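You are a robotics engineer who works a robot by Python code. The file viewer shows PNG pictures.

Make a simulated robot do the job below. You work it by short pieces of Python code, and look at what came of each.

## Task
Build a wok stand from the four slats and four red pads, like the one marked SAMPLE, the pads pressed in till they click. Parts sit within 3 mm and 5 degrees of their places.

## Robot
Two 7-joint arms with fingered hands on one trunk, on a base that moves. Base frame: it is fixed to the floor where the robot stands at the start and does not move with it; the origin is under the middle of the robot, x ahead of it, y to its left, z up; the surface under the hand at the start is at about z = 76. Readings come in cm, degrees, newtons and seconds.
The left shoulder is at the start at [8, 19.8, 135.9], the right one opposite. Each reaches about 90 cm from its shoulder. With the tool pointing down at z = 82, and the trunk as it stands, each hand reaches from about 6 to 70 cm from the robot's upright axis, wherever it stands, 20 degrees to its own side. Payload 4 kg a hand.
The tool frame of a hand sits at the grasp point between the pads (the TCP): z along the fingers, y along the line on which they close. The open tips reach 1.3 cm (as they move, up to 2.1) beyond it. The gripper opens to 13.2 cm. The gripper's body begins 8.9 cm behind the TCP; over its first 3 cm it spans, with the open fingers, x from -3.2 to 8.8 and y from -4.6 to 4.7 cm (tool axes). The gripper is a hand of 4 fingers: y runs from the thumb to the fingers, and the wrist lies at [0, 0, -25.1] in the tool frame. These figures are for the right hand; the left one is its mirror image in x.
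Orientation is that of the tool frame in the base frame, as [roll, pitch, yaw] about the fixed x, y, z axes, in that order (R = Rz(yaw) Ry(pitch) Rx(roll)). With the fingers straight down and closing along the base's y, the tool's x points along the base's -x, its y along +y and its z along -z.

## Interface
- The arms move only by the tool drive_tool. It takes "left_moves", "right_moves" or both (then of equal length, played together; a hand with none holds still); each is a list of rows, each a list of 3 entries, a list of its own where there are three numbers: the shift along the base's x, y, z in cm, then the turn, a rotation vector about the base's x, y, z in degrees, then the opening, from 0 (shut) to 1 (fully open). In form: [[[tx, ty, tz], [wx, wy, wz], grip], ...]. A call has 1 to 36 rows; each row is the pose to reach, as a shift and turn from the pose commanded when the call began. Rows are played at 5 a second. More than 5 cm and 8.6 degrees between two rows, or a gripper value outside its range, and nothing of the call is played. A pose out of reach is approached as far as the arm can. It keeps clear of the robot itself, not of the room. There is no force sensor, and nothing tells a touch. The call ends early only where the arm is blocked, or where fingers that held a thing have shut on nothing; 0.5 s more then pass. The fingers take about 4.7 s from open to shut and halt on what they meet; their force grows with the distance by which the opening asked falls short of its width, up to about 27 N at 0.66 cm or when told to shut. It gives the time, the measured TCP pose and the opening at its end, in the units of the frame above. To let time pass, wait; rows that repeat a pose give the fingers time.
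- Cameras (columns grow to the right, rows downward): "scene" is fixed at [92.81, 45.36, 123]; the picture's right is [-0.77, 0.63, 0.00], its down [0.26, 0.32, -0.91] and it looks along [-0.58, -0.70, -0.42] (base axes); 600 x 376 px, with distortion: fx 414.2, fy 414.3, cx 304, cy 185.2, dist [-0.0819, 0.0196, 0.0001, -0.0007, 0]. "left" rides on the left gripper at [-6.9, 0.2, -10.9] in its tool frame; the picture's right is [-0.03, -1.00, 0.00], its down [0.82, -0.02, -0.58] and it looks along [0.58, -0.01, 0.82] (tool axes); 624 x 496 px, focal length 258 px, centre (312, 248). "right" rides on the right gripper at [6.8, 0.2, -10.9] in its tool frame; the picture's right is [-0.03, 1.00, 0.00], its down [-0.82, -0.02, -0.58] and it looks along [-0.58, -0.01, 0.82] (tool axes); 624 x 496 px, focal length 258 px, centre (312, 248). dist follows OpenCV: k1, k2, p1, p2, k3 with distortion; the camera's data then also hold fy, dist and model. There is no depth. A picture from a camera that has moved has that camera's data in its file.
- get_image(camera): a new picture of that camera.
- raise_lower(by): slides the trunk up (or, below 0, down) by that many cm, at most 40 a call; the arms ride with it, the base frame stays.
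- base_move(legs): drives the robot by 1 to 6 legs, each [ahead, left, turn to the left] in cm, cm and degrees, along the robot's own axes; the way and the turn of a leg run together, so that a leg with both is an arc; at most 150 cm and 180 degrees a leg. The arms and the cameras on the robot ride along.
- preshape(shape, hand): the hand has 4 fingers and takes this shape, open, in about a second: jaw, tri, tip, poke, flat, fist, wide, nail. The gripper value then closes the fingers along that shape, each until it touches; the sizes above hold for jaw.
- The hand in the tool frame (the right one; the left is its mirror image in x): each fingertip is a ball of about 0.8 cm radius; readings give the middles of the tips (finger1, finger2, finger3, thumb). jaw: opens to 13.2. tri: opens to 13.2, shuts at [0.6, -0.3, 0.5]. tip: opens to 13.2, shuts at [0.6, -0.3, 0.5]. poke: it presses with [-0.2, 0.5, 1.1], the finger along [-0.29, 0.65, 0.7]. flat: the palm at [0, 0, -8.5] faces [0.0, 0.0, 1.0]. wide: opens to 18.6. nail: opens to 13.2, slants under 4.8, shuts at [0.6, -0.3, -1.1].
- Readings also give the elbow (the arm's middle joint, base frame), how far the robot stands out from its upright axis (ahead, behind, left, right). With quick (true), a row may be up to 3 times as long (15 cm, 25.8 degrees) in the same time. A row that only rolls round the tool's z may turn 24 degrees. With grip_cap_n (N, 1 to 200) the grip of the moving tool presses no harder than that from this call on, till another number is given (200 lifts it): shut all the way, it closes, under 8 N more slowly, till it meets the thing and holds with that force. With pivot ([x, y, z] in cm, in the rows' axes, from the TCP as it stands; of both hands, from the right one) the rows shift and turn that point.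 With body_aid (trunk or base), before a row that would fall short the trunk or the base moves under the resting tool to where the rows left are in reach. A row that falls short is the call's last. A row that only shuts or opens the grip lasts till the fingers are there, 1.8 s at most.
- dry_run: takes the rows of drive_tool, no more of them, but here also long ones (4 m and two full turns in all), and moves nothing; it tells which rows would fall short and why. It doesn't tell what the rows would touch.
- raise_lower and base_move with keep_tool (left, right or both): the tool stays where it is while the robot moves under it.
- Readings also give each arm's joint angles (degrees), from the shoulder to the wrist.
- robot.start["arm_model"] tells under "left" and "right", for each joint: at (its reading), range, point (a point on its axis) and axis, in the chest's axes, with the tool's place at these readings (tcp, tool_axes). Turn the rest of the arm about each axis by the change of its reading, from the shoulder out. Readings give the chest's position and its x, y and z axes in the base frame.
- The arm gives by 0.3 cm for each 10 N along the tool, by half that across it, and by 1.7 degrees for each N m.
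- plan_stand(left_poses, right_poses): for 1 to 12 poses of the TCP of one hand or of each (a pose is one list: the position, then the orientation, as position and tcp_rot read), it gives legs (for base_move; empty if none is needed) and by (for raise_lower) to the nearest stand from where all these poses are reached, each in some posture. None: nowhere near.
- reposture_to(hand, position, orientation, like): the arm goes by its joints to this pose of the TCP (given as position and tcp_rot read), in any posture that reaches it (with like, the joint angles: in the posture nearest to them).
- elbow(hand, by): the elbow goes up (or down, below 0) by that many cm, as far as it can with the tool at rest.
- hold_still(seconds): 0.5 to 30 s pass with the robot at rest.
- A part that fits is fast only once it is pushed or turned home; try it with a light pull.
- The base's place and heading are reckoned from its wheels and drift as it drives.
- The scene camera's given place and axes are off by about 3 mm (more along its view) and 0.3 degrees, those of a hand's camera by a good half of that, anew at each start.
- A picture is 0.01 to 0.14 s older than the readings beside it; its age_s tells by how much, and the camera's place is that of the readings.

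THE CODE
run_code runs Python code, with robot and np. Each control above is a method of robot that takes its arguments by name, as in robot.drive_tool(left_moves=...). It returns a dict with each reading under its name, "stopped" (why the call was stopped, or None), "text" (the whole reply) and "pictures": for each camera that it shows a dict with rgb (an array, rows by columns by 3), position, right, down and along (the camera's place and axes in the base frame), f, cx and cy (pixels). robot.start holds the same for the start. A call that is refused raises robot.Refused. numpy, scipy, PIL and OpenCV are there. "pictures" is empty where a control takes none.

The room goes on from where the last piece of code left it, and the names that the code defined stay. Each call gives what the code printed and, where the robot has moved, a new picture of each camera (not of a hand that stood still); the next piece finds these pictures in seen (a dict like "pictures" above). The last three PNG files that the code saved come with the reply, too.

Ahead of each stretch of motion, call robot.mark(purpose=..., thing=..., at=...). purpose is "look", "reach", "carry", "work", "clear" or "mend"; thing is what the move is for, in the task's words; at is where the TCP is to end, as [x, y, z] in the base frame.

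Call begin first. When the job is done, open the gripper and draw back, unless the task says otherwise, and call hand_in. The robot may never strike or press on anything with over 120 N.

Request:
begin()

```text
The code runs in /workdir/runs/start0.
time: 0.0
left_position: [38.78, 2.71, 101.0]
left_tcp_rot: [179.9, 0.0, 180.0]
left_opening: 13.19
left_shape: jaw
left_fingertips: [[-1.75, 7.36, 0.56], [1.75, 7.39, 0.53], [1.87, -7.44, 0.46], [-1.83, -7.45, 0.48]]
left_joint angles: [-29.0, -33.9, 88.4, 63.4, 106.3, 163.3, -134.6]
left_elbow: [13.61, 16.59, 114.99]
right_position: [37.46, -38.1, 102.64]
right_tcp_rot: [180.0, 0.0, 180.0]
right_opening: 13.2
right_shape: jaw
right_fingertips: [[1.8, 7.32, 0.48], [-1.77, 7.42, 0.52], [-1.74, -7.35, 0.47], [1.74, -7.39, 0.48]]
right_joint angles: [31.9, -37.3, 95.2, 60.3, 105.8, 163.9, -16.1]
right_elbow: [12.91, -22.7, 116.48]
trunk travel left (down, up): [-76.8, 7.2]
robot x, y, heading: [-0.19, -0.37, 0.1]
stands out: [48.2, 27.5, 32.0, 46.4]
chest position: [0.16, -0.18, 135.92]
chest axes: [[1.0, 0.0, -0.0013], [0.0, 1.0, 0.0007], [0.0013, -0.0007, 1.0]]
at 0 s; pictures: scene, right, left
```

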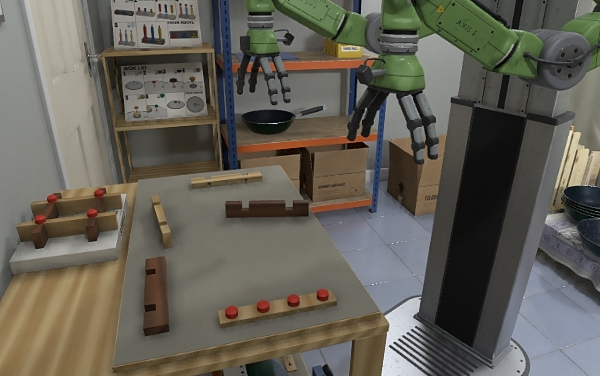

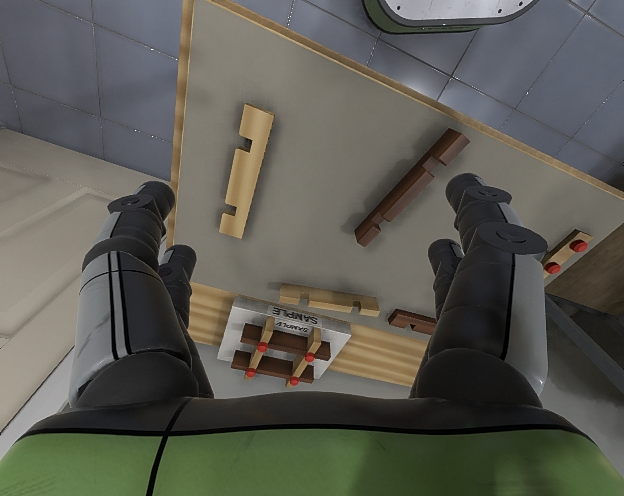

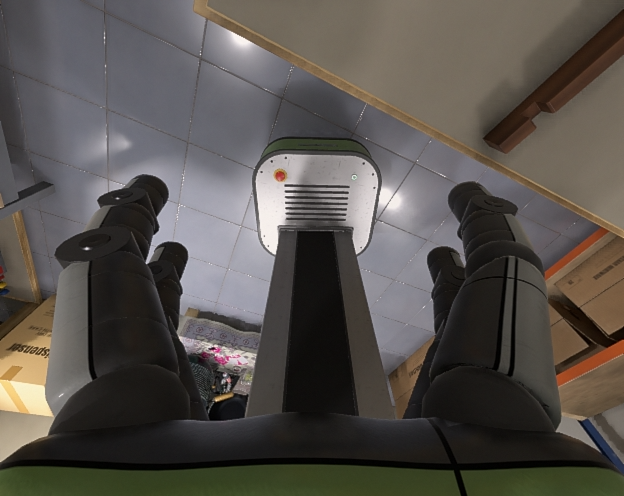

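```python
import cv2, pickle
from PIL import Image
print(robot.start.keys())
P=robot.start['pictures']
for k,v in P.items():
    print(k,{a:(b if a!='rgb' else b.shape) for a,b in v.items()})
print(robot.start['arm_model'])
def crop(pic,x0,y0,x1,y1,s,name):
    im=pic['rgb'] if isinstance(pic,dict) else pic
    c=np.ascontiguousarray(im[y0:y1,x0:x1])
    c=cv2.resize(c,None,fx=s,fy=s,interpolation=cv2.INTER_CUBIC)
    Image.fromarray(c).save(name)
crop(P['scene'],0,150,400,376,3.5,'a.png')
crop(P['scene'],0,170,140,290,9,'b.png')
crop(P['right'],200,270,400,400,7,'c.png')
```

```text
dict_keys(['stopped', 'text', 'time', 'left_position', 'left_tcp_rot', 'left_opening', 'left_shape', 'left_fingertips', 'left_joint angles', 'left_elbow', 'right_position', 'right_tcp_rot', 'right_opening', 'right_shape', 'right_fingertips', 'right_joint angles', 'right_elbow', 'trunk travel left (down, up)', 'robot x, y, heading', 'stands out', 'chest position', 'chest axes', 'pictures', 'arm_model'])
scene {'position': array([ 92.81,  45.36, 123.  ]), 'right': array([-0.7736,  0.6337,  0.    ]), 'down': array([ 0.2633,  0.3214, -0.9096]), 'along': array([-0.5764, -0.7036, -0.4155]), 'f': 414.2, 'cx': 304.0, 'cy': 185.2, 'fy': 414.3, 'dist': array([-0.0819,  0.0196,  0.0001, -0.0007,  0.    ]), 'model': 'radial', 'age_s': 0.076, 'rgb': (376, 600, 3)}
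right {'position': array([ 30.68, -37.9 , 113.61]), 'right': array([2.560e-02, 9.997e-01, 2.000e-04]), 'down': array([ 0.8163, -0.021 ,  0.5773]), 'along': array([ 0.5772, -0.0146, -0.8165]), 'f': 258.1, 'cx': 312.0, 'cy': 248.0, 'age_s': 0.015, 'rgb': (496, 624, 3)}
left {'position': array([ 45.75,   2.81, 111.95]), 'right': array([ 0.0267, -0.9997, -0.0018]), 'down': array([-0.8158, -0.0228,  0.5779]), 'along': array([-0.5778, -0.014 , -0.8161]), 'f': 258.1, 'cx': 312.0, 'cy': 248.0, 'age_s': 0.043, 'rgb': (496, 624, 3)}
{'left': {'at': [-29.04, -33.91, 88.41, 63.44, 106.33, 163.32, -134.62], 'range': [[-107.0, 107.0], [-66.0, 124.0], [-26.0, 95.0], [2.0, 147.0], [-164.0, 164.0], [-164.0, 164.0], [-172.0, 172.0]], 'point': [[7.81, 19.85, 10.02], [7.83, 19.85, 0.01], [-0.35, 24.39, -13.94], [13.44, 16.73, -20.74], [22.46, 11.72, -19.33], [38.47, 2.83, -9.58], [38.48, 2.82, -16.58]], 'axis': [[-0.0013, 0.0007, 1.0], [-0.4855, -0.8743, 0.0], [-0.4855, -0.8743, 0.0], [-0.4855, -0.8743, 0.0], [-0.7718, 0.4286, -0.4698], [-0.6092, 0.6167, 0.4986], [-0.0017, 0.0008, 1.0]], 'slides': [False, False, False, False, False, False, False], 'tcp': [38.52, 2.81, -34.72], 'tool_axes': [[-1.0, -0.0001, -0.0017], [-0.0001, 1.0, -0.0008], [0.0017, -0.0008, -1.0]]}, 'right': {'at': [31.9, -37.31, 95.15, 60.29, 105.85, 163.87, -16.06], 'range': [[-107.0, 107.0], [-66.0, 124.0], [-26.0, 95.0], [2.0, 147.0], [-164.0, 164.0], [-164.0, 164.0], [-172.0, 172.0]], 'point': [[7.81, -19.65, 10.04], [7.83, -19.66, 0.04], [-0.8, -14.29, -13.33], [12.91, -22.82, -19.2], [21.66, -28.27, -17.76], [37.18, -37.93, -7.95], [37.2, -37.94, -14.95]], 'axis': [[0.0013, -0.0007, -1.0], [-0.5285, -0.8489, -0.0001], [-0.5285, -0.8489, -0.0001], [-0.5285, -0.8489, -0.0001], [0.748, -0.4657, 0.4728], [0.8335, -0.2403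, -0.4975], [0.0029, -0.0012, -1.0]], 'slides': [False, False, False, False, False, False, False], 'tcp': [37.25, -37.96, -33.08], 'tool_axes': [[-1.0, 0.0002, -0.0028], [0.0002, 1.0, -0.0012], [0.0029, -0.0012, -1.0]]}}
at 0 s; pictures: a.png, b.png, c.png
```

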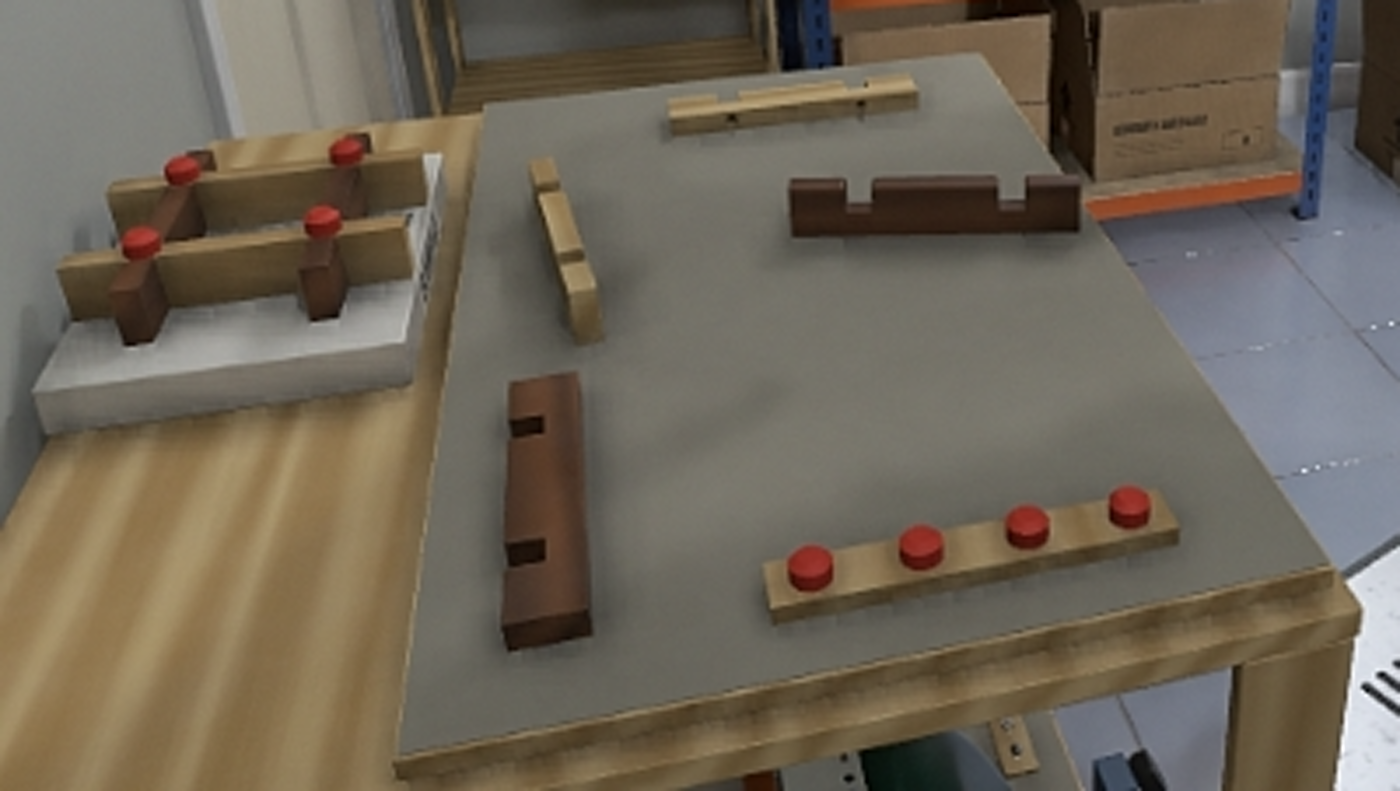

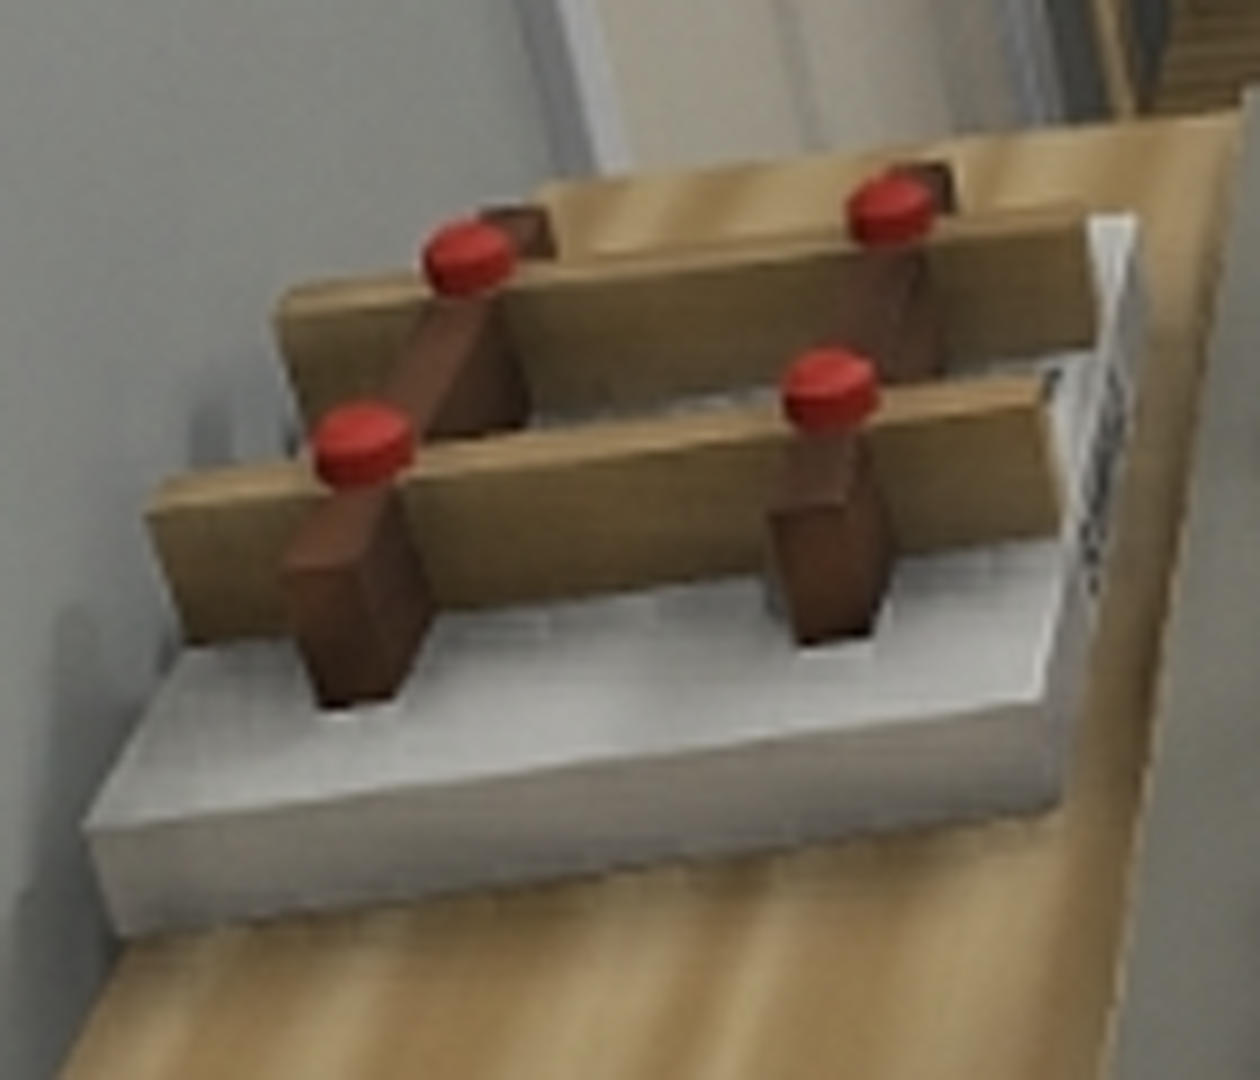

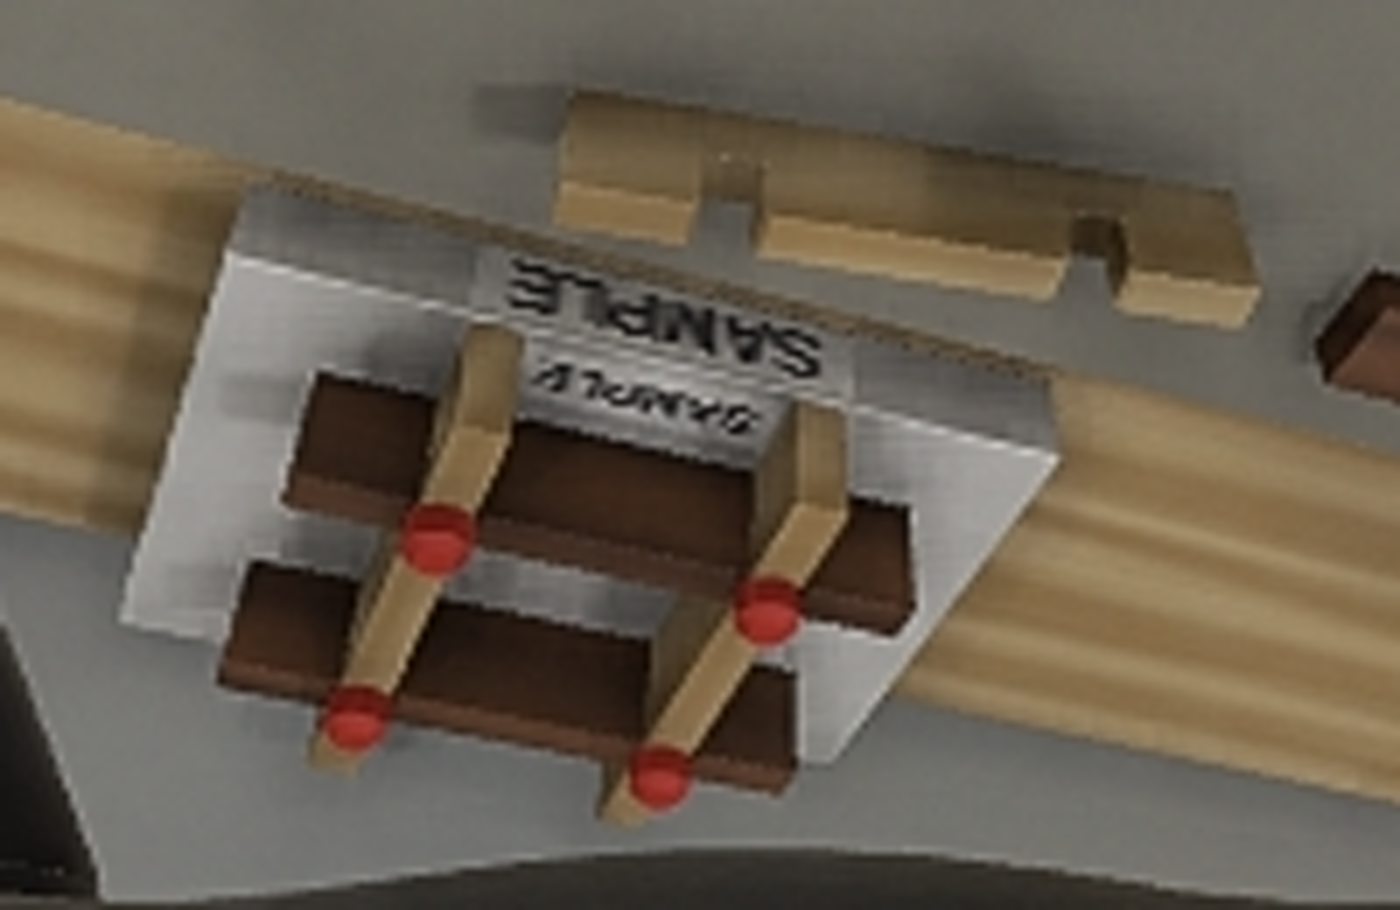

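```python
from scipy.spatial.transform import Rotation as Rot
from scipy.optimize import least_squares
def camR(p):
    R=np.array([p['right'],p['down'],p['along']],float)
    u,s,vt=np.linalg.svd(R); return u@vt
def proj(p,X):
    X=np.atleast_2d(np.array(X,float))
    c=(X-p['position'])@camR(p).T
    x=c[:,0]/c[:,2]; y=c[:,1]/c[:,2]
    if 'dist' in p:
        k1,k2,p1,p2,k3=p['dist']; r2=x*x+y*y
        d=1+k1*r2+k2*r2*r2+k3*r2**3
        x,y=x*d+2*p1*x*y+p2*(r2+2*x*x), y*d+p1*(r2+2*y*y)+2*p2*x*y
    return np.stack([p['f']*x+p['cx'],p.get('fy',p['f'])*y+p['cy']],1)
def ray(p,uv):
    uv=np.array(uv,float).reshape(-1,2)
    if 'dist' in p:
        K=np.array([[p['f'],0,p['cx']],[0,p['fy'],p['cy']],[0,0,1]])
        n=cv2.undistortPoints(uv.reshape(-1,1,2),K,np.array(p['dist'])).reshape(-1,2)
    else:
        n=(uv-[p['cx'],p['cy']])/p['f']
    d=np.c_[n,np.ones(len(n))]@camR(p)
    return d/np.linalg.norm(d,axis=1,keepdims=True)
def onz(p,uv,z):
    d=ray(p,uv); t=(z-p['position'][2])/d[:,2]
    return p['position']+d*t[:,None]
def tri(obs):
    A=np.zeros((3,3));b=np.zeros(3)
    for p,uv in obs:
        d=ray(p,uv)[0];M=np.eye(3)-np.outer(d,d);A+=M;b+=M@p['position']
    X=np.linalg.solve(A,b)
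    return X,[np.round(proj(p,X)[0]-uv,1) for p,uv in obs]
def gcrop(pic,x0,y0,x1,y1,s,name,lines=None,pts=None,gain=1.0,step=10):
    im=pic['rgb'] if isinstance(pic,dict) else pic
    c=np.ascontiguousarray(im[y0:y1,x0:x1])
    if gain!=1: c=np.clip(255*(c/255.)**(1/gain),0,255).astype(np.uint8)
    c=cv2.resize(c,None,fx=s,fy=s,interpolation=cv2.INTER_CUBIC)
    f=lambda u,v:(int(round(((u-x0+0.5)*s-0.5)*16)),int(round(((v-y0+0.5)*s-0.5)*16)))
    for u in range((x0//step+1)*step,x1,step):
        a=int((u-x0+.5)*s);cv2.line(c,(a,0),(a,8),(255,255,0),1);cv2.putText(c,str(u),(a-12,20),0,0.4,(255,255,0),1)
    for v in range((y0//step+1)*step,y1,step):
        a=int((v-y0+.5)*s);cv2.line(c,(0,a),(8,a),(255,255,0),1);cv2.putText(c,str(v),(10,a+4),0,0.4,(255,255,0),1)
    for l in (lines or []):
        col=l[2] if len(l)>2 else (0,255,255)
        if np.abs(np.array(l[0])).max()<5000 and np.abs(np.array(l[1])).max()<5000:
            cv2.line(c,f(*l[0]),f(*l[1]),col,1,cv2.LINE_AA,4)
    for q in (pts if pts is not None else []):
        cv2.circle(c,f(*q),3*16,(0,255,0),1,cv2.LINE_AA,4)
    Image.fromarray(c).save(name)
np.set_printoptions(precision=2,suppress=True,linewidth=150)
S0=P['scene'];R0=P['right'];L0=P['left']
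gcrop(R0,200,90,300,250,8,'a.png')
gcrop(R0,340,115,480,255,8,'b.png',gain=1.5)
gcrop(S0,180,160,320,230,10,'c.png',gain=1.3)
```

```text
at 0 s; pictures: a.png, b.png, c.png
```

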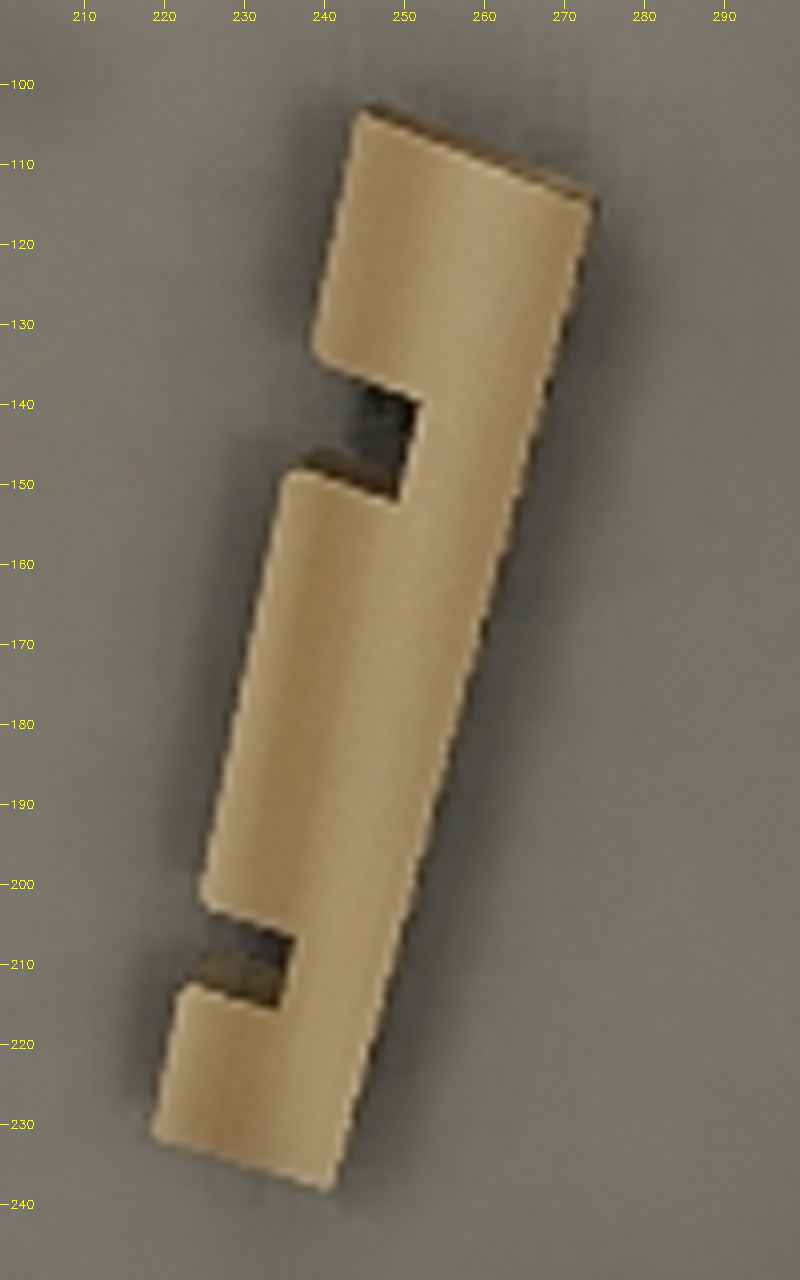

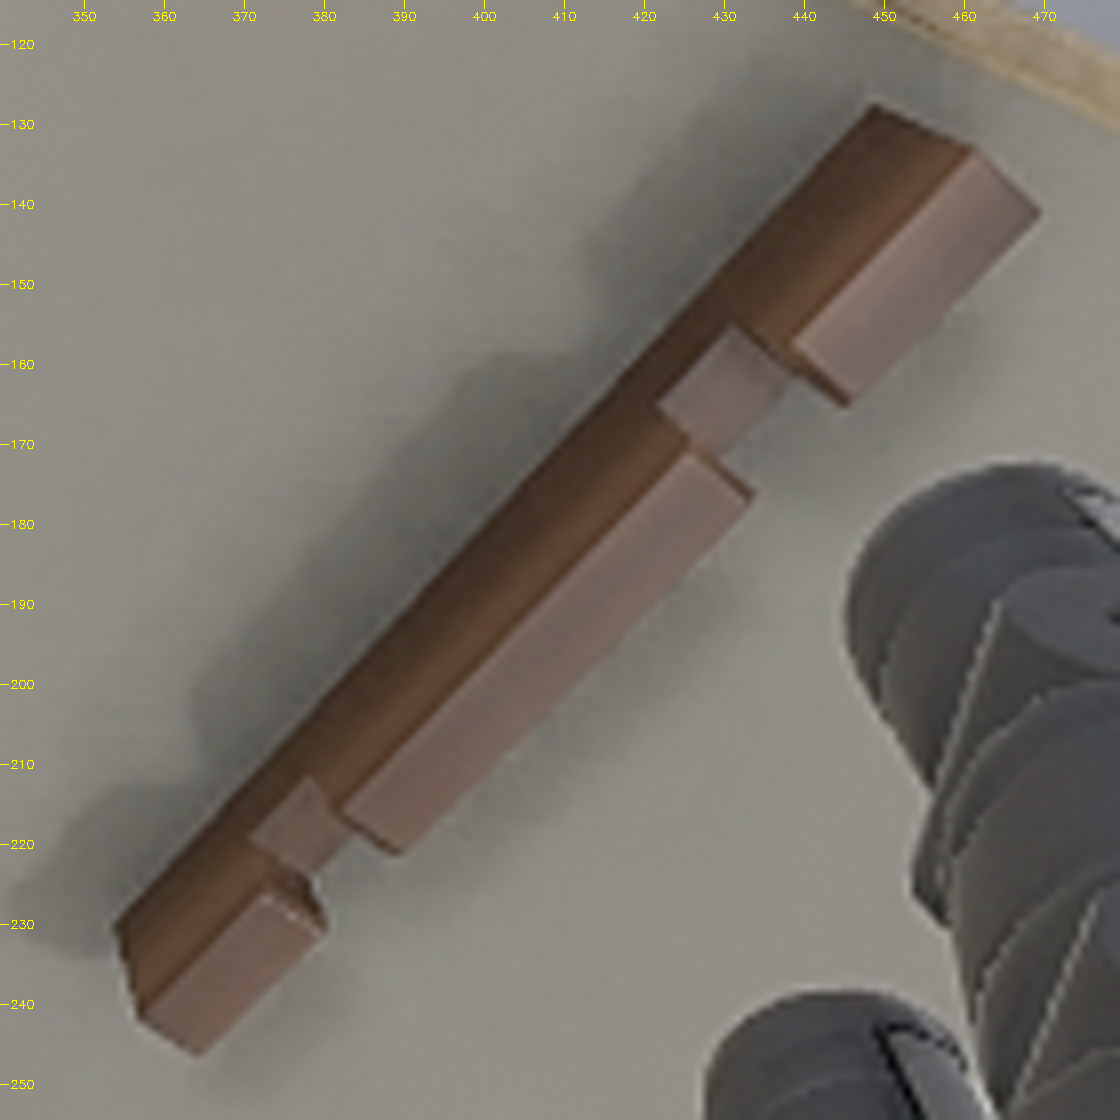

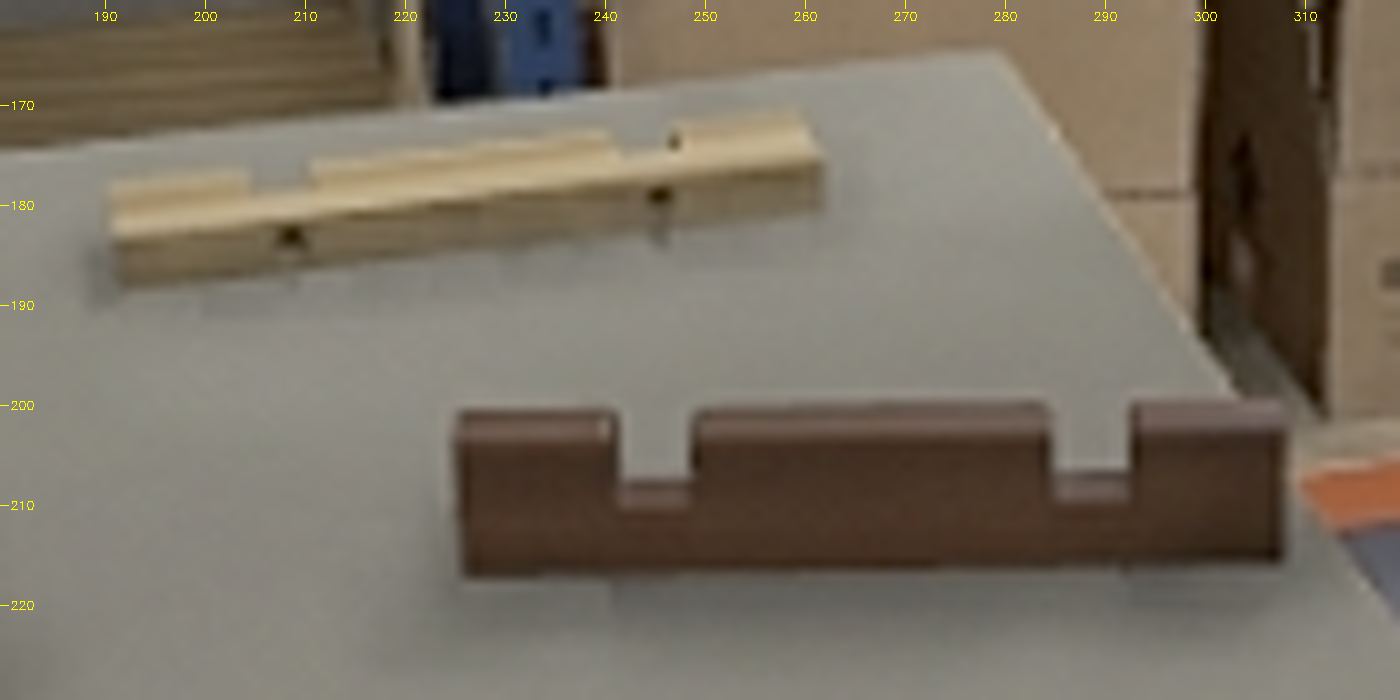

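```python
gcrop(S0,125,185,200,345,8,'a.png',gain=1.3)
gcrop(S0,210,280,345,335,11,'b.png',gain=1.2)
gcrop(L0,475,0,624,165,8,'c.png',gain=1.6)
def uvc(x0,y0,s,*pp): return np.array([[x0+(a+.5)/s-.5,y0+(b+.5)/s-.5] for a,b in pp])
# D1 top corners
r=uvc(340,115,8,(1041,211),(975,146),(199,1057),(139,1016))
s=uvc(180,160,10,(1288,428),(1286,400),(456,440),(458,411))
for a,b in zip(r,s): print(tri([(R0,a),(S0,b)]))
r=uvc(200,90,8,(358,110),(595,205),(332,1192),(152,1138))
s=uvc(180,160,10,(800,113),(822,163),(110,238),(108,182))
for a,b in zip(r,s): print(tri([(R0,a),(S0,b)]))
```

```text
(array([ 38.75, -18.92,  80.37]), [array([-0.7,  0.6]), array([ 0.4, -0.1])])
(array([ 37.8 , -20.16,  80.3 ]), [array([-0.6,  0.5]), array([ 0.3, -0.1])])
(array([ 53.97, -30.25,  80.51]), [array([ 0.3, -0.4]), array([-0.3, -0.1])])
(array([ 53.1 , -31.52,  80.44]), [array([-0.1,  0.1]), array([0.1, 0. ])])
(array([ 34.15, -46.11,  78.16]), [array([ 0.2, -0.3]), array([-0.2, -0. ])])
(array([ 35.59, -42.74,  78.12]), [array([-0.1,  0.2]), array([0.1, 0. ])])
(array([ 53.33, -49.99,  78.44]), [array([ 0.1, -0.2]), array([-0.1, -0.1])])
(array([ 51.85, -53.27,  78.55]), [array([ 0.2, -0.4]), array([-0.2, -0.1])])
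at 0 s; pictures: a.png, b.png, c.png
```

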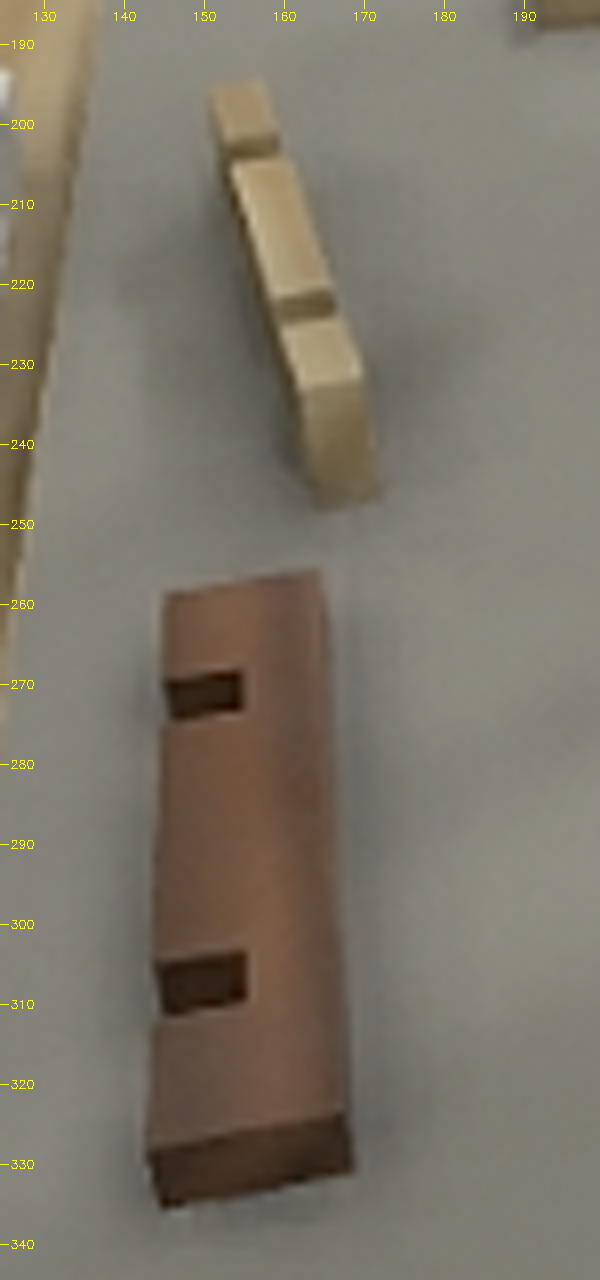

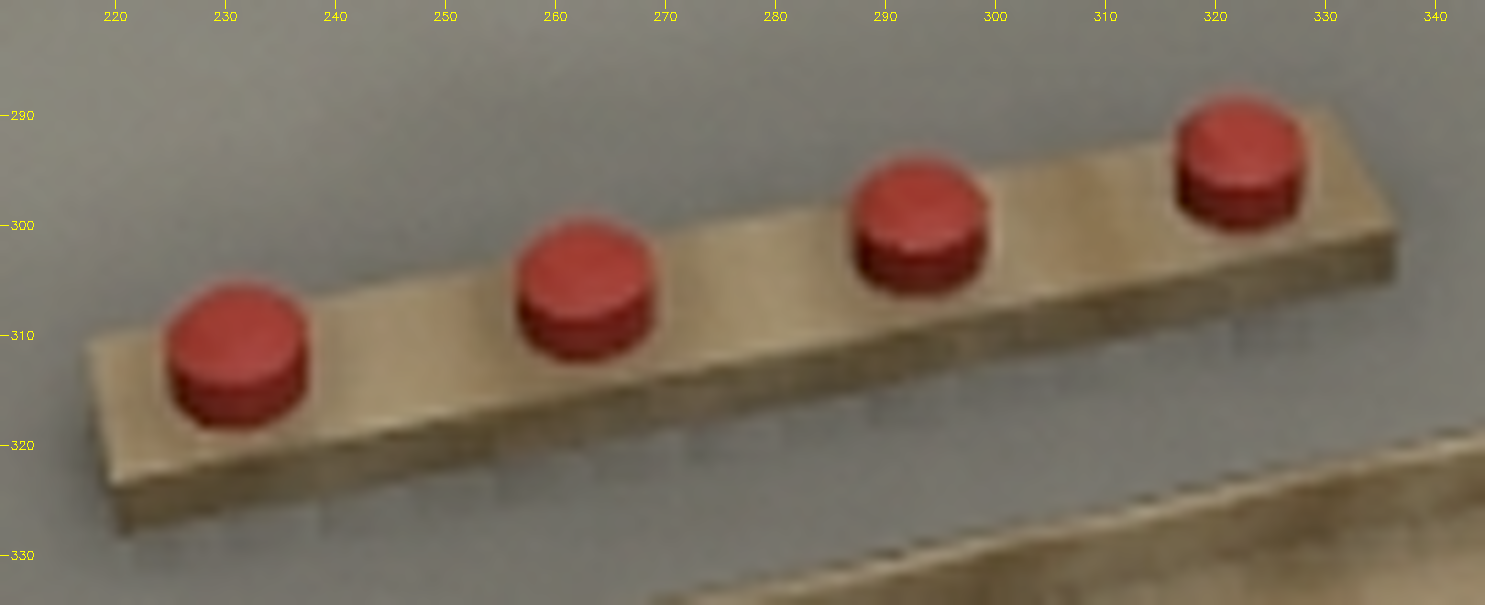

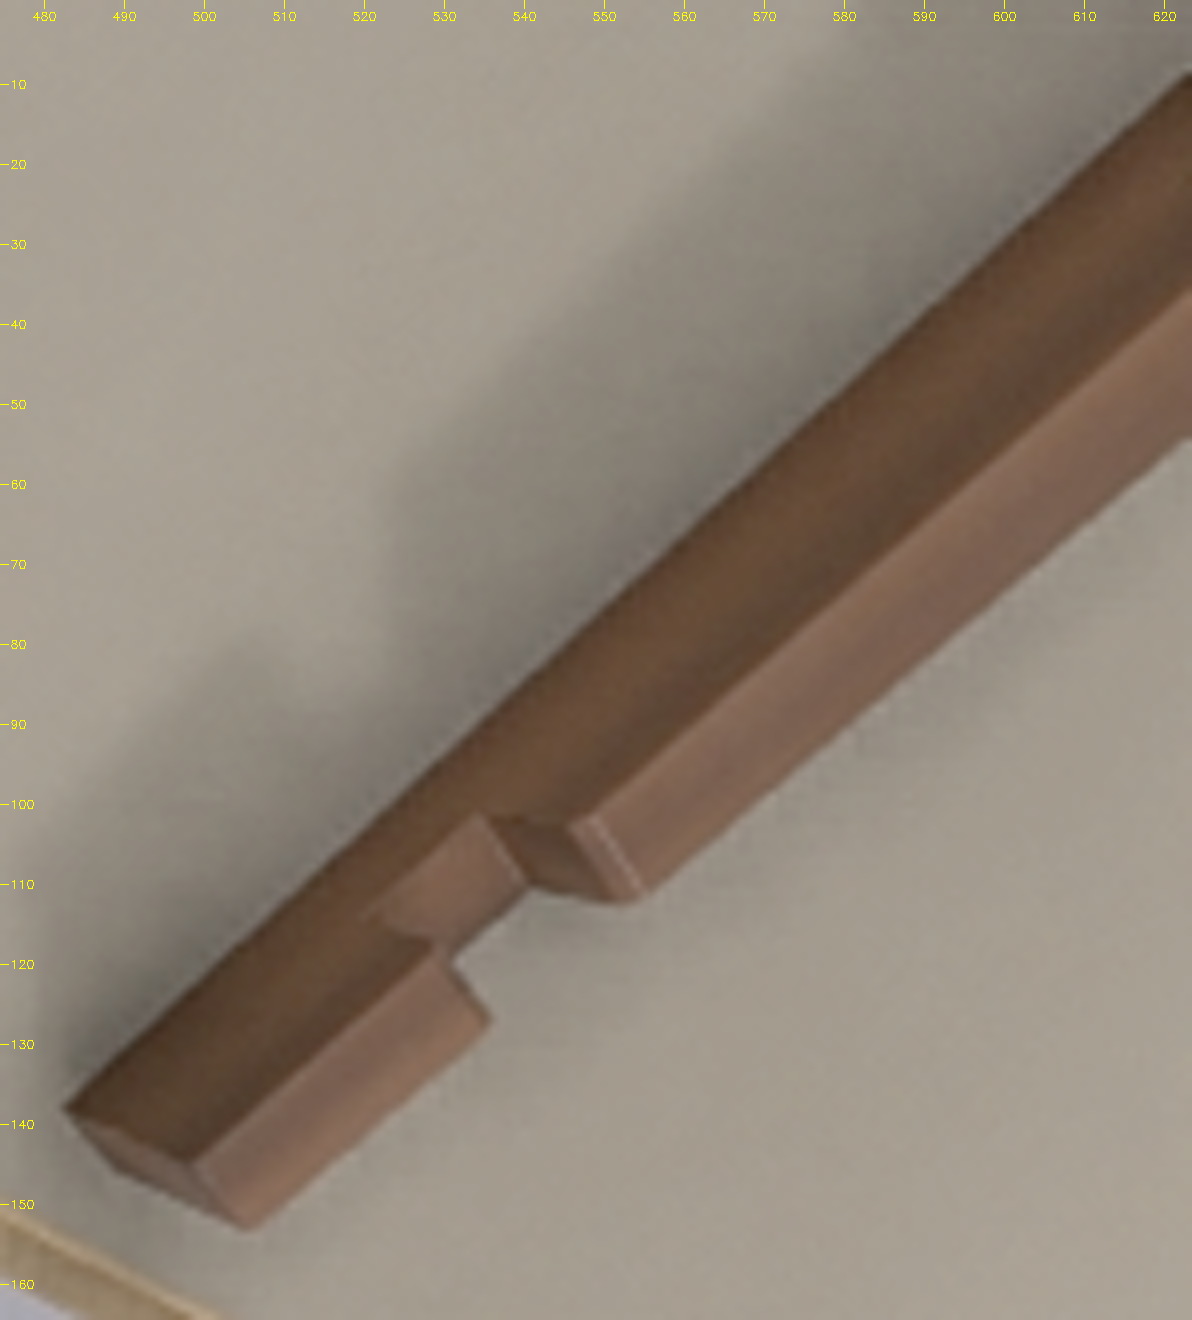

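```python
dims=dict(L=19.0,H=3.6,T=1.5,s=10.0,w=1.7,c=0.2,nd=1.8)
def profile(d):
    L,H,s,w,c,nd=d['L'],d['H'],d['s'],d['w'],d['c'],d['nd']
    pr=[(-L/2,-H/2),(L/2,-H/2),(L/2,H/2)]
    for m in (s/2,-s/2):
        pr+=[(m+w/2+c,H/2),(m+w/2,H/2-c),(m+w/2,H/2-nd),(m-w/2,H/2-nd),(m-w/2,H/2-c),(m-w/2-c,H/2)]
    pr+=[(-L/2,H/2)]
    return np.array(pr)
def slat_edges(d):
    pr=profile(d);T=d['T'];E=[];n=len(pr)
    for i in range(n):
        a,b=pr[i],pr[(i+1)%n]
        for y in (-T/2,T/2): E.append([[a[0],y,a[1]],[b[0],y,b[1]]])
        E.append([[a[0],-T/2,a[1]],[a[0],T/2,a[1]]])
    return np.array(E)
def slat_boxes(d,e=0.02):
    L,H,s,w,c,nd,T=d['L'],d['H'],d['s'],d['w'],d['c'],d['nd'],d['T']
    B=[((-L/2,-H/2),(L/2,H/2-nd))]
    for a,b,ca,cb in((-L/2,-s/2-w/2,0,c),(-s/2+w/2,s/2-w/2,c,c),(s/2+w/2,L/2,c,0)):
        B.append(((a,-H/2),(b,H/2-c)));B.append(((a+ca,-H/2),(b-cb,H/2)))
    return [(np.array([a[0]+e,-T/2+e,a[1]+e]),np.array([b[0]-e,T/2-e,b[1]-e])) for a,b in B]
def occluded(X,C,pose,d):
    R,t=pose; x=(X-t)@R; c=(C-t)@R; v=c-x; v[np.abs(v)<1e-9]=1e-9
    occ=np.zeros(len(X),bool)
    for lo,hi in slat_boxes(d):
        t1=(lo-x)/v;t2=(hi-x)/v
        tn=np.minimum(t1,t2).max(1);tf=np.maximum(t1,t2).min(1)
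        occ|=(tn<tf)&(tf>0)&(tn<1)
    return occ
def Rz(a): return Rot.from_euler('z',a,degrees=True).as_matrix()
def Rx(a): return Rot.from_euler('x',a,degrees=True).as_matrix()
def Ry(a): return Rot.from_euler('y',a,degrees=True).as_matrix()
def wire(p,poses,d=None,col=(0,255,255)):
    d=d or dims; out=[]
    for pose in poses:
        R,t=pose
        for a,b in slat_edges(d):
            n=max(2,int(np.linalg.norm(a-b)/0.3)+1)
            X=(a+np.linspace(0,1,n)[:,None]*(b-a))@R.T+t
            M=(X[1:]+X[:-1])/2
            o=((M-p['position'])@p['along'])<1.5
            for q in poses: o|=occluded(M,p['position'],q,d)
            uv=proj(p,X)
            out+=[(uv[i],uv[i+1],col) for i in range(n-1) if not o[i]]
    return out
def corr(p,e):
    q=dict(p);R=camR(p)
    q['position']=p['position']+np.array(e[:3])@R
    R2=Rot.from_rotvec(np.radians(e[3:6])).as_matrix()@R
    q['right'],q['down'],q['along']=R2
    return q
zt=76.7
print('D2',onz(S0,uvc(125,185,8,(163,594),(320,570),(344,1110),(147,1150)),zt+1.5))
print('L2',onz(S0,uvc(125,185,8,(210,88),(260,80),(363,376),(302,388)),zt+3.6))
print('L2',onz(R0,uvc(200,270,7,(557,181),(553,223),(1258,288),(1245,327)),zt+3.6))
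print('pads',onz(S0,uvc(210,280,11,(238,333),(586,269),(919,204),(1240,141)),zt+2.2))
print('holder',onz(S0,uvc(210,280,11,(88,345),(112,483),(1396,228),(1328,108)),zt+1.2),onz(S0,uvc(210,280,11,(122,535),(1392,279)),zt))
print('table',onz(S0,uvc(0,150,3.5,(485,105),(980,53),(1333,567),(397,763)),zt))
gcrop(R0,265,270,445,345,8,'a.png',gain=1.3)
gcrop(R0,530,215,610,295,12,'b.png',gain=1.3)
```

```text
D2 [[ 75.19 -23.65  78.2 ]
 [ 71.84 -22.27  78.2 ]
 [ 78.7   -4.57  78.2 ]
 [ 82.08  -5.85  78.2 ]]
L2 [[ 65.48 -45.43  80.3 ]
 [ 64.1  -45.01  80.3 ]
 [ 68.58 -26.68  80.3 ]
 [ 70.02 -27.09  80.3 ]]
L2 [[ 64.62 -44.73  80.3 ]
 [ 66.18 -44.99  80.3 ]
 [ 69.21 -26.03  80.3 ]
 [ 70.81 -26.19  80.3 ]]
pads [[69.91 -0.44 78.9 ]
 [65.31  1.52 78.9 ]
 [60.72  3.42 78.9 ]
 [56.14  5.33 78.9 ]]
holder [[71.21 -2.61 77.9 ]
 [72.32  0.08 77.9 ]
 [54.85  7.41 77.9 ]
 [53.74  4.7  77.9 ]] [[72.18 -0.12 76.7 ]
 [54.68  7.2  76.7 ]]
table [[ 62.19 -65.44  76.7 ]
 [ 24.87 -49.17  76.7 ]
 [ 50.26  13.02  76.7 ]
 [ 87.84  -2.62  76.7 ]]
at 0 s; pictures: a.png, b.png
```

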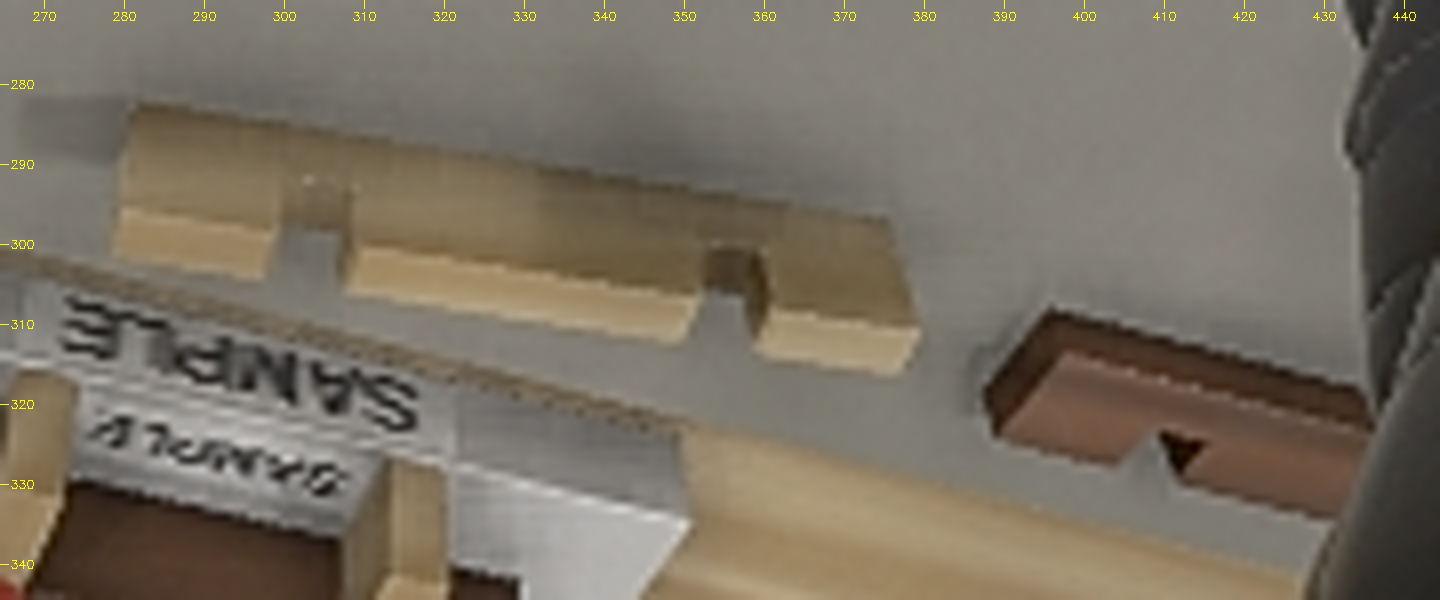

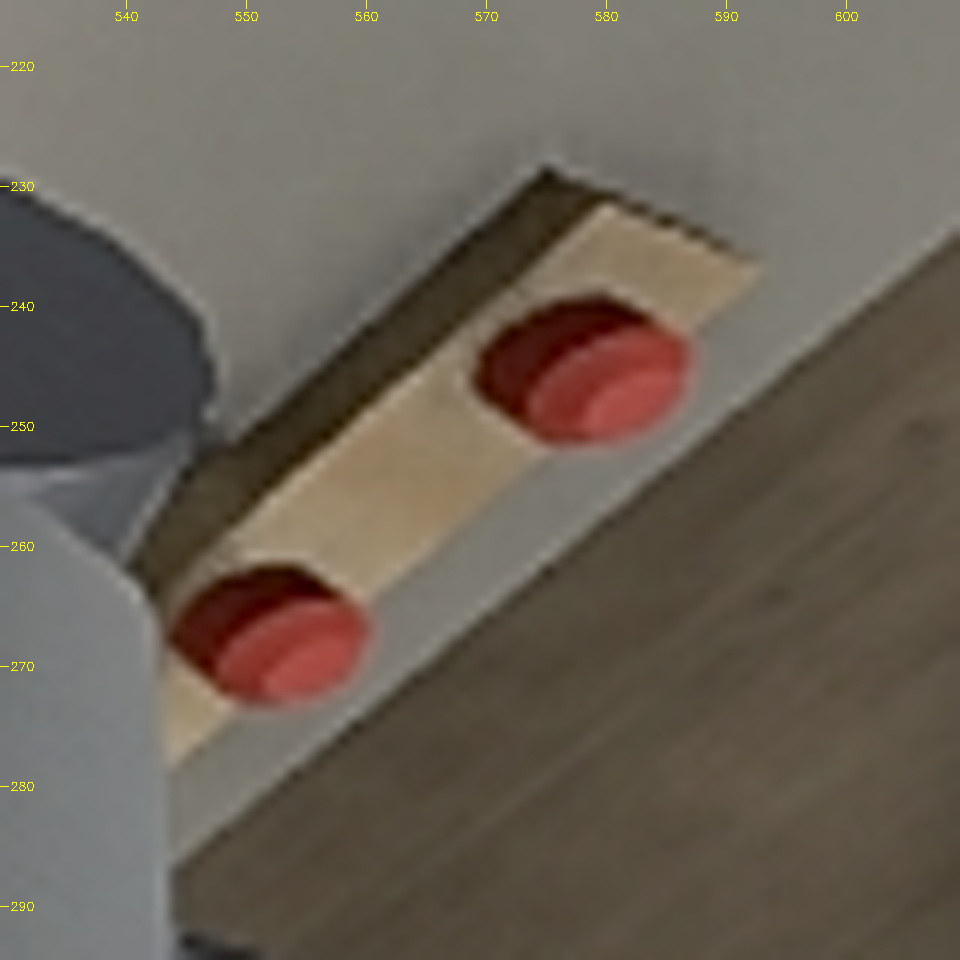

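```python
from scipy.ndimage import map_coordinates, gaussian_filter
_cache={}
def fimg(p):
    k=id(p['rgb'])
    if k not in _cache: _cache[k]=(p['rgb'],gaussian_filter(p['rgb'].astype(float),(0.5,0.5,0)))
    return _cache[k][1]
def edge_search(p,uv,nrm,rng,thr=3.0):
    im=fimg(p);o=np.arange(-rng-0.5,rng+0.51,0.125)
    xy=uv[:,None,:]+nrm[:,None,:]*o[None,:,None]
    v=np.stack([map_coordinates(im[...,c],[xy[...,1],xy[...,0]],order=1,mode='nearest') for c in range(3)],-1)
    g=np.linalg.norm(v[:,8:]-v[:,:-8],axis=-1); oo=o[4:-4]
    g=gaussian_filter(g,(0,2.5),mode='nearest')
    i=(g*np.exp(-0.5*(oo/(rng*1.5))**2)).argmax(1)
    for _ in range(6):
        ar=np.arange(len(i));ip=np.minimum(i+1,len(oo)-1);im_=np.maximum(i-1,0)
        i=np.where(g[ar,ip]>g[ar,i],ip,np.where(g[ar,im_]>g[ar,i],im_,i))
    gm=g[np.arange(len(i)),i]
    ok=(gm>thr)&(i>0)&(i<len(oo)-1)
    return uv+nrm*oo[i][:,None],ok,gm
def samples(p,pose,others,d,rng,mask=None,sp=2.0,thr=5.0):
    E=slat_edges(d);R,t=pose;I=[];F=[];N=[]
    for i,(a,b) in enumerate(E):
        W=np.array([a,b])@R.T+t
        if ((W-p['position'])@p['along']).max()<2: continue
        f=np.linspace(0,1,200);X=W[0]+f[:,None]*(W[1]-W[0]);uv=proj(p,X)
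        h,w=p['rgb'].shape[:2]
        ins=(((X-p['position'])@p['along'])>2)&(uv[:,0]>3)&(uv[:,0]<w-4)&(uv[:,1]>3)&(uv[:,1]<h-4)
        if ins.sum()<3: continue
        f=f[ins];uv=uv[ins];sl=np.linalg.norm(uv-uv[0],axis=1);l=sl[-1]
        if l<4: continue
        ff=np.interp(np.linspace(1.5,l-1.5,max(1,int(l/sp))),sl,f);tv=(uv[-1]-uv[0])/l
        I+=[i]*len(ff);F+=list(ff);N+=[[-tv[1],tv[0]]]*len(ff)
    if not I: return None
    I=np.array(I);F=np.array(F);N=np.array(N)
    X=(E[I,0]+F[:,None]*(E[I,1]-E[I,0]))@R.T+t
    o=np.zeros(len(X),bool)
    for q in others: o|=occluded(X,p['position'],q,d)
    uv=proj(p,X)
    if mask is not None: o|=mask[np.clip(uv[:,1].round().astype(int),0,mask.shape[0]-1),np.clip(uv[:,0].round().astype(int),0,mask.shape[1]-1)]
    I,F,N,uv=I[~o],F[~o],N[~o],uv[~o]
    if len(I)==0: return None
    m,ok,gm=edge_search(p,uv,N,rng,thr)
    return I[ok],F[ok],N[ok],m[ok],np.clip(gm[ok]/25,0.25,1)
def efit(model,x0,prior,rngs=(4,3,2,1.5,1.5),wt=1.0,verbose=True):
    # model(x)-> dims, [(pic,{name:pose},[names],mask)]
    x=np.array(x0,float)
    for rng in rngs:
        d,V=model(x);S=[]
        for vi,(p,poses,names,mask) in enumerate(V):
            for n in names:
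                s=samples(p,poses[n],list(poses.values()),d,rng,mask)
                if s is not None and len(s[0]): S.append((vi,n,s))
        def res(x,split=False):
            d,V=model(x);E=slat_edges(d);r=[]
            for vi,n,(I,F,N,m,w) in S:
                R,t=V[vi][1][n]
                X=(E[I,0]+F[:,None]*(E[I,1]-E[I,0]))@R.T+t
                r.append(((proj(V[vi][0],X)-m)*N).sum(1)*w*wt)
            if split: return r
            r=np.concatenate(r); r=np.sign(r)*0.4*np.sqrt(np.log1p((r/0.4)**2))
            return np.r_[r,prior(x)]
        sol=least_squares(res,x,x_scale=1.0,diff_step=None,max_nfev=15);x=sol.x
    if verbose:
        print([(vi,n,len(r),round(float(np.median(np.abs(r))),2)) for (vi,n,_),r in zip(S,res(x,True))])
    J=sol.jac; sd=np.sqrt(np.diag(np.linalg.pinv(J.T@J)))
    return x,sd
def stand(x,y,yaw,zt,d,up=True): return (Rz(yaw)@(np.eye(3) if up else Rx(180)),np.array([x,y,zt+d['H']/2]))
def flat(x,y,yaw,zt,d): return (Rz(yaw)@Rx(90),np.array([x,y,zt+d['T']/2]))  # notches toward yaw-90
def polymask(polys,shape=(496,624)):
    m=np.zeros(shape,np.uint8)
    for q in polys: cv2.fillPoly(m,[np.array(q,np.int32)],1)
    return m>0
mR0=polymask([[(430,240),(624,240),(624,496),(420,496),(426,335),(432,315)]])
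def model0(x):
    d=dict(L=x[0],H=x[1],T=x[2],s=x[3],w=x[4],c=x[5],nd=x[6]);z=x[7]
    poses=dict(D1=stand(*x[8:11],z,d),L2=stand(*x[11:14],z,d),L1=flat(*x[14:17],z,d),D2=flat(*x[17:20],z,d))
    return d,[(corr(S0,x[20:26]),poses,list(poses),None),(corr(R0,x[26:32]),poses,list(poses),mR0),(corr(L0,x[32:38]),poses,['D1'],None)]
sS=np.array([.3,.3,.5,.3,.3,.3]);sH=sS*0.55
x0=np.r_[19,3.6,1.5,10,1.7,0.2,1.8,76.7, 45.9,-25.2,-36.7, 67.3,-35.8,76.2, 43.7,-48.0,-22.2, 76.95,-14.1,68.8,np.zeros(18)]
pr0=lambda x: np.r_[x[20:26]/sS,x[26:32]/sH,x[32:38]/sH,(x[5]-0.2)/0.1]
xf,sd=efit(model0,x0,pr0)
print(xf[:8],sd[:8]);print(xf[8:20].reshape(4,3));print(xf[20:].reshape(3,6))
d,V=model0(xf)
gcrop(V[0][0],125,160,320,345,6,'a.png',lines=wire(V[0][0],V[0][1].values(),d))
gcrop(V[1][0],200,90,480,345,5,'b.png',lines=wire(V[1][0],V[1][1].values(),d))
gcrop(V[2][0],475,0,624,165,6,'c.png',lines=wire(V[2][0],V[2][1].values(),d))
```

```text
[(0, 'D1', 149, 0.13), (0, 'L2', 102, 0.13), (0, 'L1', 112, 0.13), (0, 'D2', 167, 0.23), (1, 'D1', 295, 0.11), (1, 'L2', 209, 0.14), (1, 'L1', 261, 0.25), (1, 'D2', 79, 0.13), (2, 'D1', 304, 0.12)]
[18.99  3.57  1.59  9.99  1.7   0.06  1.81 77.17] [0.09 0.02 0.02 0.06 0.03 0.03 0.03 0.21]
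[[ 45.87 -25.26 -36.42]
 [ 67.24 -35.45  76.1 ]
 [ 43.67 -47.87 -22.36]
 [ 77.05 -13.41  68.85]]
[[ 0.08  0.07 -0.36 -0.27  0.    0.29]
 [ 0.05  0.03  0.12 -0.02 -0.05 -0.03]
 [ 0.09  0.06  0.05 -0.   -0.   -0.12]]
at 0 s; pictures: a.png, b.png, c.png
```

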